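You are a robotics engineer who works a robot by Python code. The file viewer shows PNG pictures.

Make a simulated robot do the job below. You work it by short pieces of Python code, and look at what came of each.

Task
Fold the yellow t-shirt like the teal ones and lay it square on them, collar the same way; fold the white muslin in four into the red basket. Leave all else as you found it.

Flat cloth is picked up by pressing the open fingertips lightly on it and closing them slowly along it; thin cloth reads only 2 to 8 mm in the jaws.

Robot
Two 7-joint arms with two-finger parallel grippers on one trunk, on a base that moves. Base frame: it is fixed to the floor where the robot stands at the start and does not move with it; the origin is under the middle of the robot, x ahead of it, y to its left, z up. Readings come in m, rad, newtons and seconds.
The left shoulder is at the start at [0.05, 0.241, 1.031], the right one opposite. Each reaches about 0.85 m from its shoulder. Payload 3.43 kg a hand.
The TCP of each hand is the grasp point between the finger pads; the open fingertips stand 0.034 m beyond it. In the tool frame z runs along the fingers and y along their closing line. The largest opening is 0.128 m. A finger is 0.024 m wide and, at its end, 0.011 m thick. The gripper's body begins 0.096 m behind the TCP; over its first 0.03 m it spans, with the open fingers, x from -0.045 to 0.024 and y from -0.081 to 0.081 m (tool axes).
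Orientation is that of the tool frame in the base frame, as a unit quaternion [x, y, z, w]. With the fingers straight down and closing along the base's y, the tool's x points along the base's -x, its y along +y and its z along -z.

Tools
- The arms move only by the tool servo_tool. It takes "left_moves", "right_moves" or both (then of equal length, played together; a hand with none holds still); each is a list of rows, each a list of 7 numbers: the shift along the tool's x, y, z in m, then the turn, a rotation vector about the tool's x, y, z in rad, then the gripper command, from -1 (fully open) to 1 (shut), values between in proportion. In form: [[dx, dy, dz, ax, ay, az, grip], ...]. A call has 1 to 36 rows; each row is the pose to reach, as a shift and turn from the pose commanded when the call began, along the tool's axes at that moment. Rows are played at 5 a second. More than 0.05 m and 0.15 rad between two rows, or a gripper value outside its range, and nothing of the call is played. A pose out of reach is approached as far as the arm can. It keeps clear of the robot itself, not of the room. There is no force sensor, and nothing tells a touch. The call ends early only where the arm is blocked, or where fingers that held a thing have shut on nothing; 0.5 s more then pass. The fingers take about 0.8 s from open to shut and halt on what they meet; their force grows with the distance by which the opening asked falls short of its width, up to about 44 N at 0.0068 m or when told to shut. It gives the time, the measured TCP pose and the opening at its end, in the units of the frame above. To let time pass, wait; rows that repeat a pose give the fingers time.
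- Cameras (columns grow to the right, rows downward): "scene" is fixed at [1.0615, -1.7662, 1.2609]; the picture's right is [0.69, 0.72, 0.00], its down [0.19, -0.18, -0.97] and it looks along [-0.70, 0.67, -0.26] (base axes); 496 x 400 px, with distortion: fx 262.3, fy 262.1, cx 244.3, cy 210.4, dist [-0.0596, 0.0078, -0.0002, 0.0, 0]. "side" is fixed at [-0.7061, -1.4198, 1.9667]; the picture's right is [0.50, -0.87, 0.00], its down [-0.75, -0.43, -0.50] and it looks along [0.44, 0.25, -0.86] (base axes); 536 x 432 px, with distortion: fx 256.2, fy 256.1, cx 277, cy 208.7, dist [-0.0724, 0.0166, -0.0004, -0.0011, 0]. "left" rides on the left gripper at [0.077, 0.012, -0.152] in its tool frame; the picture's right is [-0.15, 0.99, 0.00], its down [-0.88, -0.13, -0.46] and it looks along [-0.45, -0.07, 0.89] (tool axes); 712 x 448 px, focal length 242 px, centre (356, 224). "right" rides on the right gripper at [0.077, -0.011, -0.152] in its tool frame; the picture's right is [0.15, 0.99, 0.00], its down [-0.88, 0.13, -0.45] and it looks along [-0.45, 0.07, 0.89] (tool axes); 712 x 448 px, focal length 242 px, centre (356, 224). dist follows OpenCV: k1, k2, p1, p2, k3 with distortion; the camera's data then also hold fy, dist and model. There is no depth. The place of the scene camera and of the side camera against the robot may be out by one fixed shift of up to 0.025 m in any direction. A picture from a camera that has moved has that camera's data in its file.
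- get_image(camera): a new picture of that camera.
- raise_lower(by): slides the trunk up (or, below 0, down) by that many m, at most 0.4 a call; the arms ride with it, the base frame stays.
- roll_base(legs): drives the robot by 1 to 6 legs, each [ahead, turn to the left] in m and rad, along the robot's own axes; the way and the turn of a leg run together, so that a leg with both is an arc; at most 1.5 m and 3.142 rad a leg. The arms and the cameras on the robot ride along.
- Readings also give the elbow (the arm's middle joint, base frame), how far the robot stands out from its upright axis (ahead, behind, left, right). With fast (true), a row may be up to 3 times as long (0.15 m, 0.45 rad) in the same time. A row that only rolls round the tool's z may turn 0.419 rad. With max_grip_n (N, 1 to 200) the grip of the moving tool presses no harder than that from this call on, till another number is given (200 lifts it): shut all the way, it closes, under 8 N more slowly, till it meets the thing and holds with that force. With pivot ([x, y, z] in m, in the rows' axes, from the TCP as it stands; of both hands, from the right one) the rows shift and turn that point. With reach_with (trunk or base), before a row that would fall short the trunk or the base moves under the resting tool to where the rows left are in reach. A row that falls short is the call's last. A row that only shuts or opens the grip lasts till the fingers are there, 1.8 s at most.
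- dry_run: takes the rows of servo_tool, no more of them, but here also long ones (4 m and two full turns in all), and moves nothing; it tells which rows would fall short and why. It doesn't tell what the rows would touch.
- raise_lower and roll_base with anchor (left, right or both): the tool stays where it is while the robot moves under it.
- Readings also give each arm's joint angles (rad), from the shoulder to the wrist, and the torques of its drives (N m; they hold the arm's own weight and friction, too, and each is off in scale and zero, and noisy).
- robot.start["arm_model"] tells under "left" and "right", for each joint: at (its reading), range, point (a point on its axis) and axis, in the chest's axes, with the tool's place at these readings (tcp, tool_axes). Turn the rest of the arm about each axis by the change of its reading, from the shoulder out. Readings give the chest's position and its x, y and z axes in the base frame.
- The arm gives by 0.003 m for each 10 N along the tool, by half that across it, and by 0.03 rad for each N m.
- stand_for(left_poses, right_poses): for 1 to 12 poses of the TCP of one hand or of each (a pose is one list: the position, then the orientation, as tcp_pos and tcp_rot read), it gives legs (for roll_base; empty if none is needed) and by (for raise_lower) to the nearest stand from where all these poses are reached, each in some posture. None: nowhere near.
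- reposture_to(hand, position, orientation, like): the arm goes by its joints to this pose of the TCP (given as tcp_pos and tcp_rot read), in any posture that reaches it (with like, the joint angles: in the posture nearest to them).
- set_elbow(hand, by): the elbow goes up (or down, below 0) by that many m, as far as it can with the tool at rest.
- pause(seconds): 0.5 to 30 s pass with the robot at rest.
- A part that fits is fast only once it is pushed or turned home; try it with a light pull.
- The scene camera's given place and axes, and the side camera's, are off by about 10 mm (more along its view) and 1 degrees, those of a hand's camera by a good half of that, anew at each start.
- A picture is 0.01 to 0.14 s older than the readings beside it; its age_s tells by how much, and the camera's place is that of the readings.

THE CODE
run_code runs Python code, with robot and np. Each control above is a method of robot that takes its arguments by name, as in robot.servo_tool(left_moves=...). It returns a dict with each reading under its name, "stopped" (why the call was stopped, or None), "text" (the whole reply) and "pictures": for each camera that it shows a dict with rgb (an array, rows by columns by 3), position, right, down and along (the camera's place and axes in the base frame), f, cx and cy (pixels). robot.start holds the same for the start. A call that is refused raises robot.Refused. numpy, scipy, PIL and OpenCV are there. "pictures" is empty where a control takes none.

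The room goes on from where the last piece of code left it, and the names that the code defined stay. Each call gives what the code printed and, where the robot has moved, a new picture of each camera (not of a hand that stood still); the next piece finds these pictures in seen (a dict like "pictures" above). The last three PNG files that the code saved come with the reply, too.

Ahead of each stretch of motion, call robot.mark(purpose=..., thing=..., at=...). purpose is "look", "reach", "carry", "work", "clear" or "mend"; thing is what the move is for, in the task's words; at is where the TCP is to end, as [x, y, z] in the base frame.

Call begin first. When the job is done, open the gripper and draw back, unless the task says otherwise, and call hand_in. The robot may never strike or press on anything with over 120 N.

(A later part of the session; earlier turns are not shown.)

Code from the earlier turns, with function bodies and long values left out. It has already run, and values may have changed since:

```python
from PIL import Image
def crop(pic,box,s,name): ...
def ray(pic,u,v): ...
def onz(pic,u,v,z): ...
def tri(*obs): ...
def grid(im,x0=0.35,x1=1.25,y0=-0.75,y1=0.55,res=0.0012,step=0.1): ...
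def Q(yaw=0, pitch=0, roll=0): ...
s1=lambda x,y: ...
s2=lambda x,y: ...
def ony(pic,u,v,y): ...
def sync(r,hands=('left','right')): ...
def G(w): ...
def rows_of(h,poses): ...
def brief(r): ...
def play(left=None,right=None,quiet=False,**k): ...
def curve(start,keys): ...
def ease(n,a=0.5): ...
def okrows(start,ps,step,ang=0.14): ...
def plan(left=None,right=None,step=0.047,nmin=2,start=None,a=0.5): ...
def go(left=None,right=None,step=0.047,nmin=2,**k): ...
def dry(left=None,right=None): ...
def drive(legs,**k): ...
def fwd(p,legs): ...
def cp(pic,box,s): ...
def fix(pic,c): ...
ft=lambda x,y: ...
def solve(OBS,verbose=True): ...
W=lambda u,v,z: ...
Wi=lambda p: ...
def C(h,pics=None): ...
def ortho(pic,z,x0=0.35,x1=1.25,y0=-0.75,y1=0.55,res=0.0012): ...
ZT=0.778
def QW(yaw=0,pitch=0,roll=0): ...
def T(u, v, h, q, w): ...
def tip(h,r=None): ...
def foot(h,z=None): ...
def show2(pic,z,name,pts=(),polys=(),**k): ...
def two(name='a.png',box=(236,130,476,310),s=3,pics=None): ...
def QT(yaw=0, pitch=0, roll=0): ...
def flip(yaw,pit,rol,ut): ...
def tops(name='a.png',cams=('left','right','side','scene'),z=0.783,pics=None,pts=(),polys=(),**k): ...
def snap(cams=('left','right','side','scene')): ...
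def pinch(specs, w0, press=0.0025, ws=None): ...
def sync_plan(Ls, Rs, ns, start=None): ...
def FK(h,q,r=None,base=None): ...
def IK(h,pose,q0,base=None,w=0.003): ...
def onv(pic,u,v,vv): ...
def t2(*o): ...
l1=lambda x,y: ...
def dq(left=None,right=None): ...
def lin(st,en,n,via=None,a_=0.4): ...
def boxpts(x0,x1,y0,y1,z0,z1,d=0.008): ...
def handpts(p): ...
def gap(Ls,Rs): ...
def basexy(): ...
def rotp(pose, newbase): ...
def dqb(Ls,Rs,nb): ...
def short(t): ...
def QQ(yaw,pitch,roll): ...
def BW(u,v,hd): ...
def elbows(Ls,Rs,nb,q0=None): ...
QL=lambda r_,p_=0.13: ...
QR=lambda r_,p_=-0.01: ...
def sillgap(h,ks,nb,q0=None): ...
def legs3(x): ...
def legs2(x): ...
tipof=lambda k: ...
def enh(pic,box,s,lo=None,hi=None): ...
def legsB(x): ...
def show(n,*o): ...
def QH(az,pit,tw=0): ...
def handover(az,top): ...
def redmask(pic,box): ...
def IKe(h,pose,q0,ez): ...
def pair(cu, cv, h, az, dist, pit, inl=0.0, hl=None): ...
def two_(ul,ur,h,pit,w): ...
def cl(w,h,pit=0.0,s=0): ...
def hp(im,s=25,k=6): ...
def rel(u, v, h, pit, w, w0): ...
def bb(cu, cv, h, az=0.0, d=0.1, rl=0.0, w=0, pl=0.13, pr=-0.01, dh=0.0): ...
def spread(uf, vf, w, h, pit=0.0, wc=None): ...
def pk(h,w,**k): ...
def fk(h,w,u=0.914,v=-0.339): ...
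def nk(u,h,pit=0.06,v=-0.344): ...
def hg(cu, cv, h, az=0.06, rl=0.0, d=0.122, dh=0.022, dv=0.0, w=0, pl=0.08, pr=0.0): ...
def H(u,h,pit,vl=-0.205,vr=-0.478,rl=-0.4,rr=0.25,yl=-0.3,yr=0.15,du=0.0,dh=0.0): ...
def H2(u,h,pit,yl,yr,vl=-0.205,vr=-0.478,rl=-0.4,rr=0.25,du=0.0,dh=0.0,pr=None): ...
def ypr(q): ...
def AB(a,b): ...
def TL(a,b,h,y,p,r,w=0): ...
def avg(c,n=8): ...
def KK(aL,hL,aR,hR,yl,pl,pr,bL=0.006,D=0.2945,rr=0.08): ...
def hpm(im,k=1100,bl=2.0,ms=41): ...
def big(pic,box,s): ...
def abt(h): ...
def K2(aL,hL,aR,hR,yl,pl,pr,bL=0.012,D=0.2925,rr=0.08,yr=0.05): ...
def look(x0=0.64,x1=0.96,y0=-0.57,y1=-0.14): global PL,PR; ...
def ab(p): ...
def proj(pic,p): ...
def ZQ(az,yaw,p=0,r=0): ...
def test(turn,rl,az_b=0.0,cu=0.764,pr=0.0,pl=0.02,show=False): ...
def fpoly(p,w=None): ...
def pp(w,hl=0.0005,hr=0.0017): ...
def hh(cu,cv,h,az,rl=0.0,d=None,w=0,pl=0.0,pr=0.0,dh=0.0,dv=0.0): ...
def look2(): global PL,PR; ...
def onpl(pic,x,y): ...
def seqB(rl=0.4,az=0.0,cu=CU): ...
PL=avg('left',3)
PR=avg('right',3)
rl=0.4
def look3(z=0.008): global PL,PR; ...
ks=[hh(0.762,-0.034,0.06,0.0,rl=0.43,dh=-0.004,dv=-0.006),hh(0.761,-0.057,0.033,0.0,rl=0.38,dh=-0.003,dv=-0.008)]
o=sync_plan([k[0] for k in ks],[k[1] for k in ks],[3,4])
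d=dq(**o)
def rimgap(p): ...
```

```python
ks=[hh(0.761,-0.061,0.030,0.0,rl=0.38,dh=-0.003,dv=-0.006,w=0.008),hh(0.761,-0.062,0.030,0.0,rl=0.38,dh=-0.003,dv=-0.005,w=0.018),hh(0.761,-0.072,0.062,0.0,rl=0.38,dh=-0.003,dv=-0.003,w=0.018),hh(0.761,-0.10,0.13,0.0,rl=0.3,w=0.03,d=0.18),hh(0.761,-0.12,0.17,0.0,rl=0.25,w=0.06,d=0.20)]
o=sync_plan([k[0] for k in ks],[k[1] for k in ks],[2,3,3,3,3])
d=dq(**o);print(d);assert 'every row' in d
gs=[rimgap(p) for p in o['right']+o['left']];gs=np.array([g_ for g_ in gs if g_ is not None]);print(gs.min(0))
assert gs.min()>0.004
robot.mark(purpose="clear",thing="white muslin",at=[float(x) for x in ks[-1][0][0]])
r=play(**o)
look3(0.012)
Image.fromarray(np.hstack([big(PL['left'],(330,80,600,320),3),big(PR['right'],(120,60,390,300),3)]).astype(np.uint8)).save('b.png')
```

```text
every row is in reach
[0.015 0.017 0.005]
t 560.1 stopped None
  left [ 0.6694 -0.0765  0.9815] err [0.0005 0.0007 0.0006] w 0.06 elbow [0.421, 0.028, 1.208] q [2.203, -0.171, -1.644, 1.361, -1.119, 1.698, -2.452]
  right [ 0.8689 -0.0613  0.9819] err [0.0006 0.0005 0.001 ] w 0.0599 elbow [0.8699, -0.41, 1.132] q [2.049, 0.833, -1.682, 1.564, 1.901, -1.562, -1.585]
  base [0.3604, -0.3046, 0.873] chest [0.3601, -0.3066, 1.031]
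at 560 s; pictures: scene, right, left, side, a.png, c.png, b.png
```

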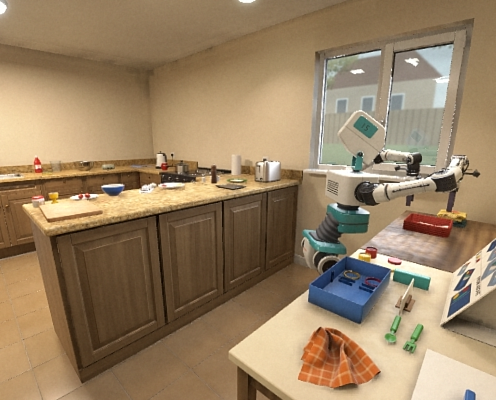

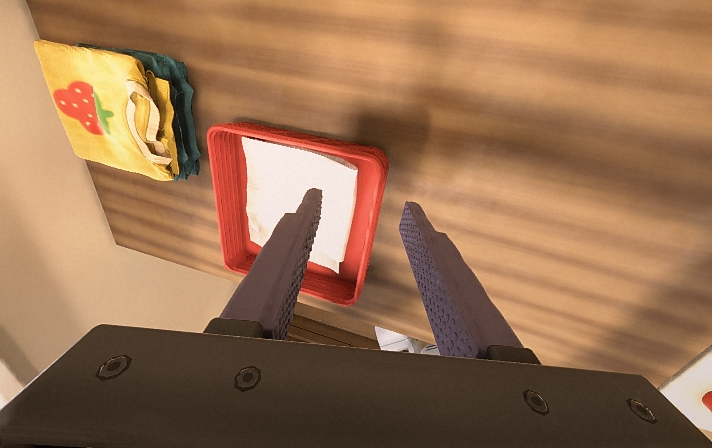

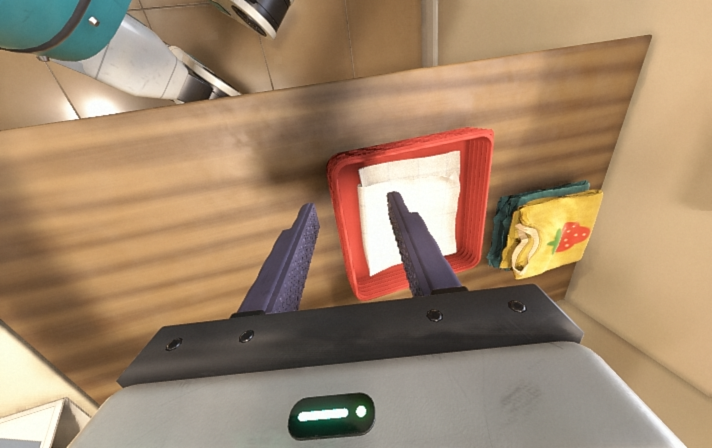

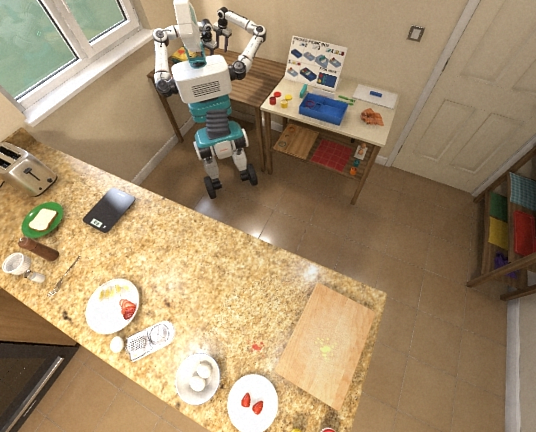

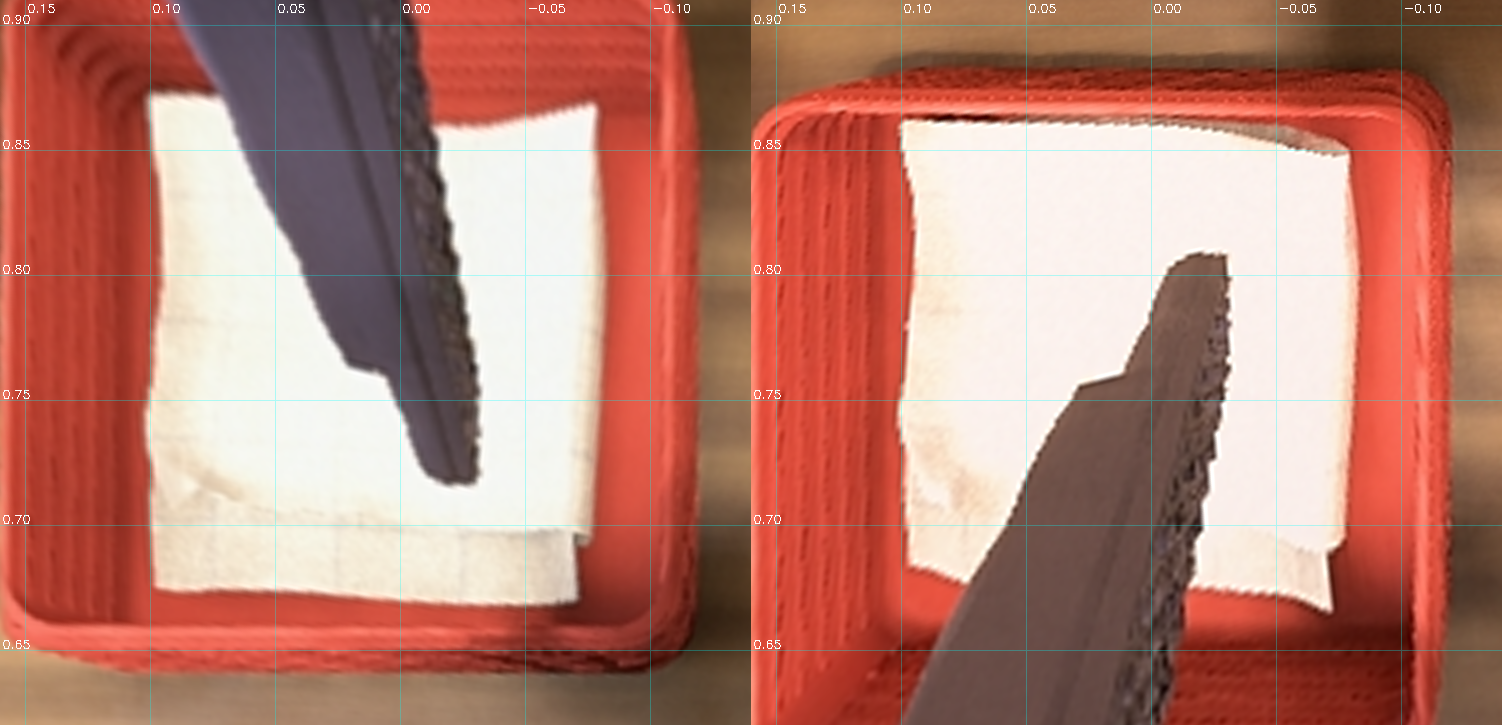

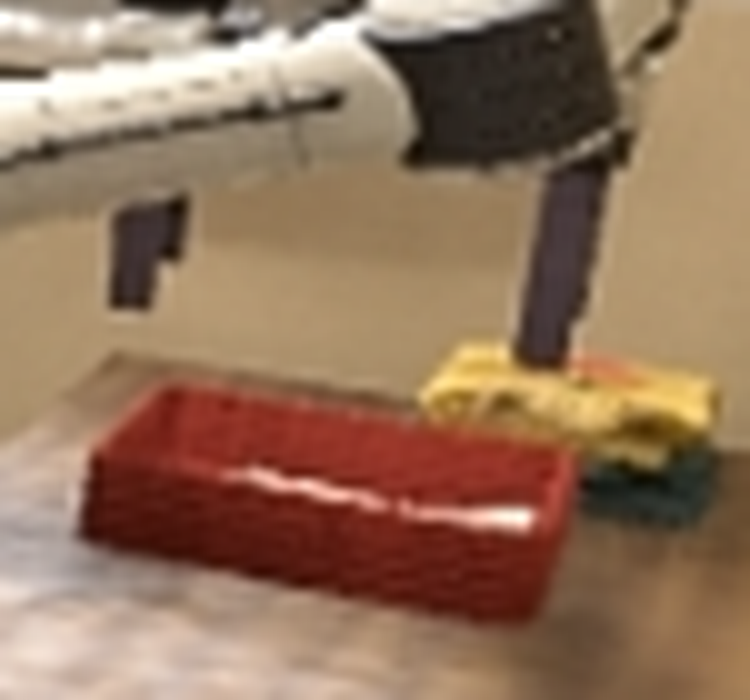

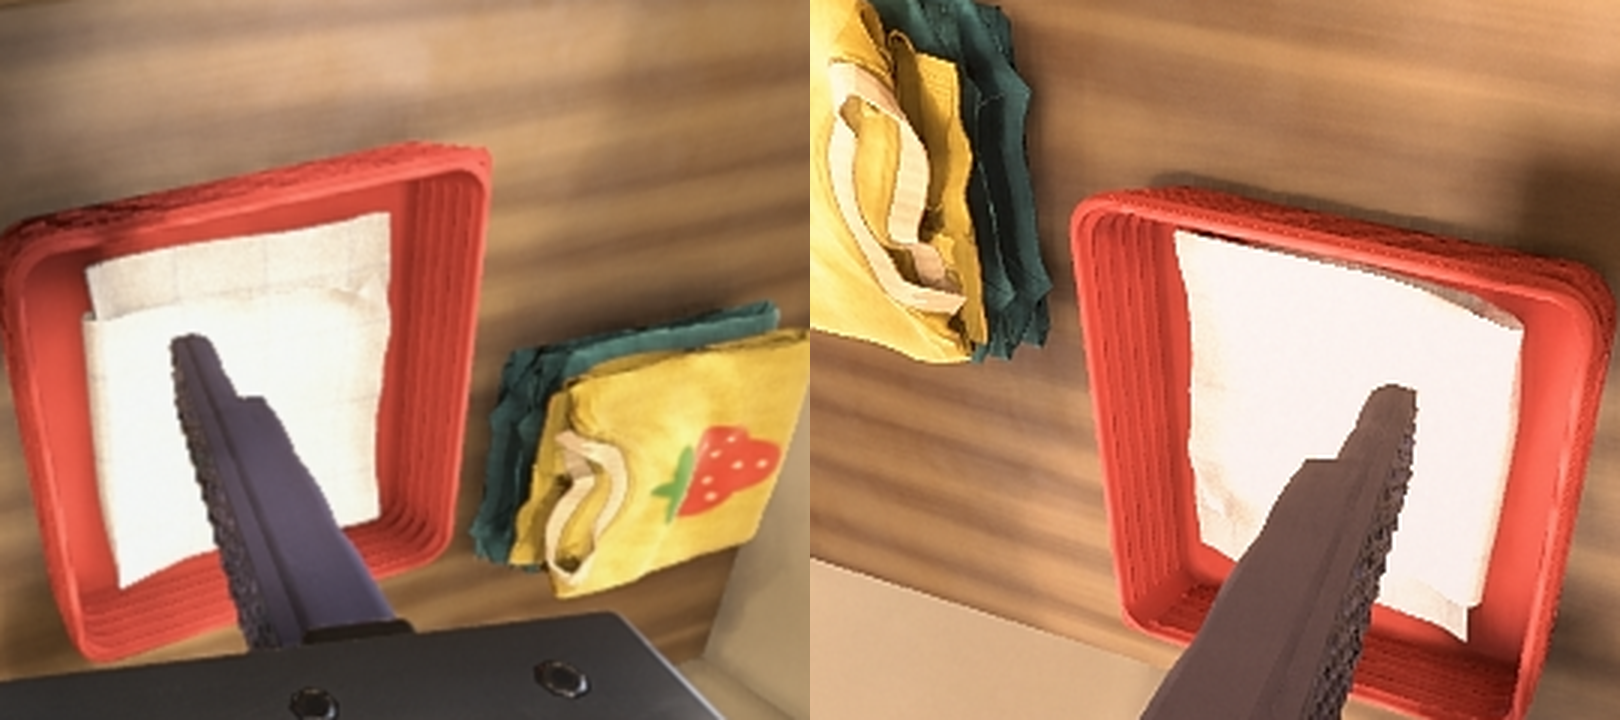

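```python
fl=cp(C('left',PL),(330,80,600,320),3);fr=cp(C('right',PR),(120,60,390,300),3)
for n,a_,b_ in (('far-right',(119,589),(1523-810,329)),('far-left',(380,516),(1174-810,230)),('near-right',(86,268),(1467-810,641)),('near-left',(388,213),(1199-810,542))):
    print(n,t2(fl(*a_),fr(*b_)))
k=dict(x0=0.74,x1=1.0,y0=0.12,y1=0.44,res=0.0006)
Image.fromarray(np.vstack([np.hstack([show2(C('left',PL),ZT+z,None,**k),show2(C('right',PR),ZT+z,None,**k)]) for z in (0.06,0.012)])).save('a.png')
S0=robot.start['pictures'];P=snap()
Image.fromarray(np.vstack([np.hstack([big(S0['scene'],(280,190,496,400),3),big(P['scene'],(280,190,496,400),3)])]).astype(np.uint8)).save('b.png')
```

```text
far-right (array([ 0.8535, -0.0827,  0.0299]), array([0., 0.]))
far-left (array([0.8637, 0.094 , 0.0212]), array([0.0007, 0.0007]))
near-right (array([ 0.6689, -0.0724,  0.0156]), array([0.0011, 0.0011]))
near-left (array([0.6777, 0.1035, 0.0045]), array([0.0005, 0.0005]))
at 560 s; pictures: a.png, b.png
```

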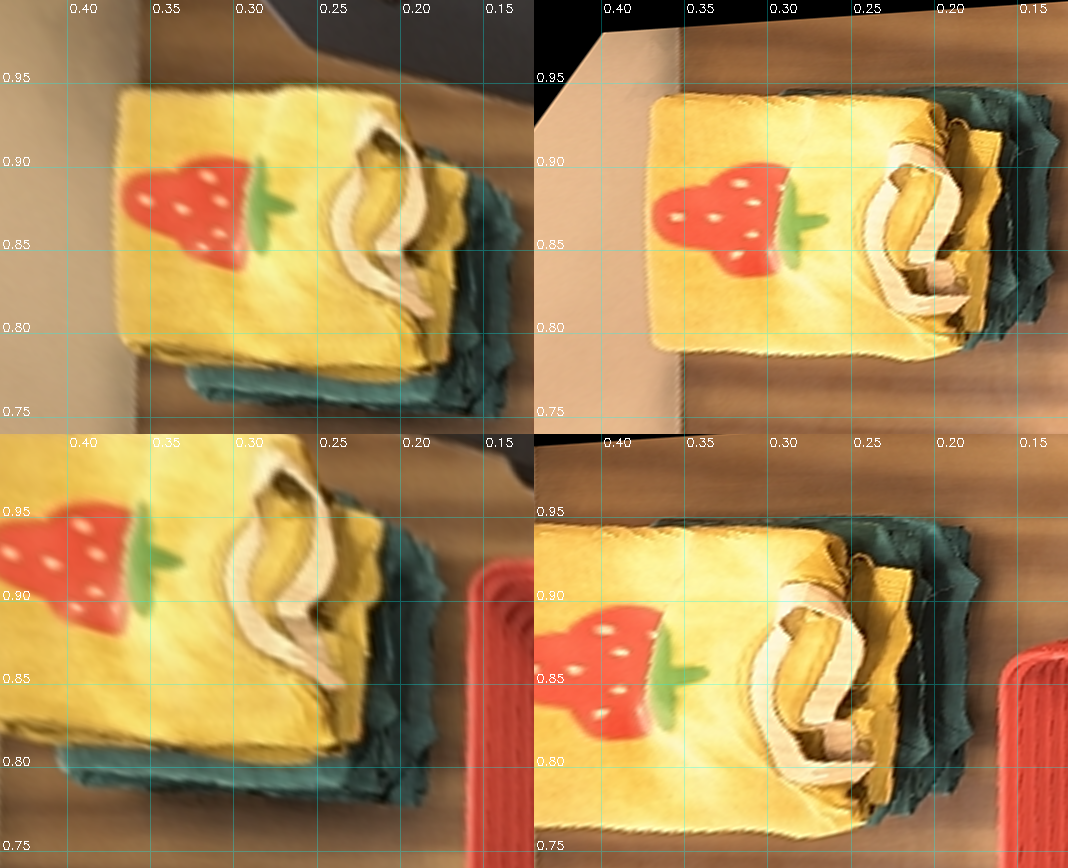

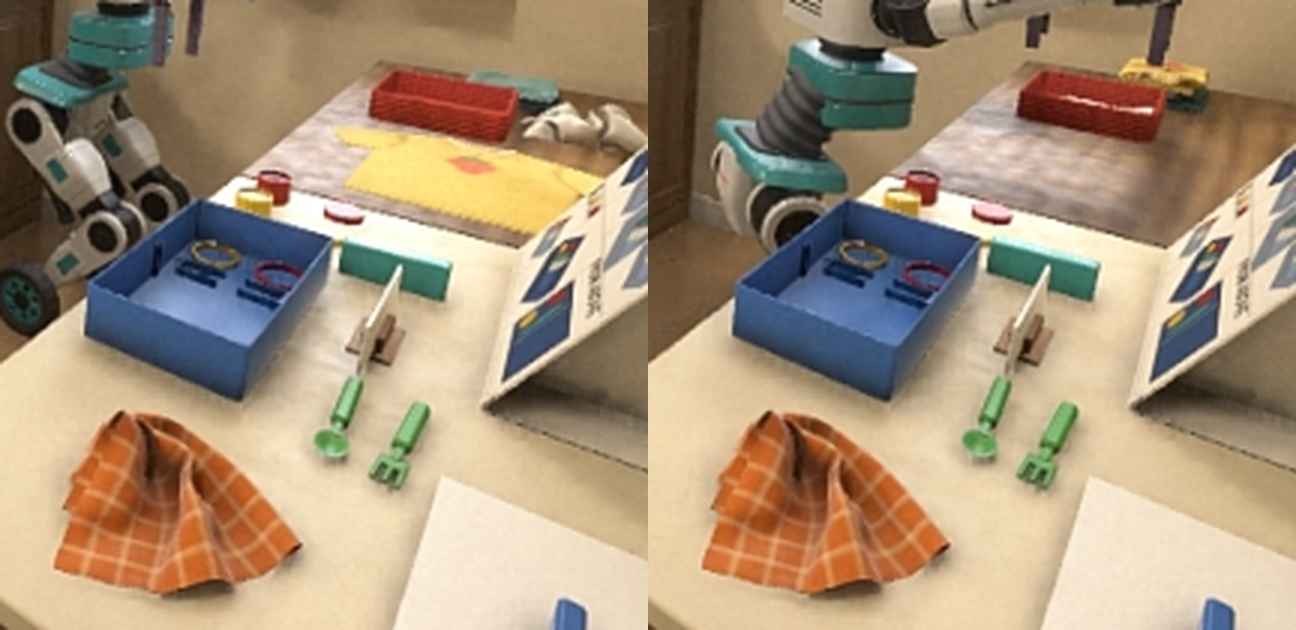

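Request:
hand_in()

```text
Handed in.
```

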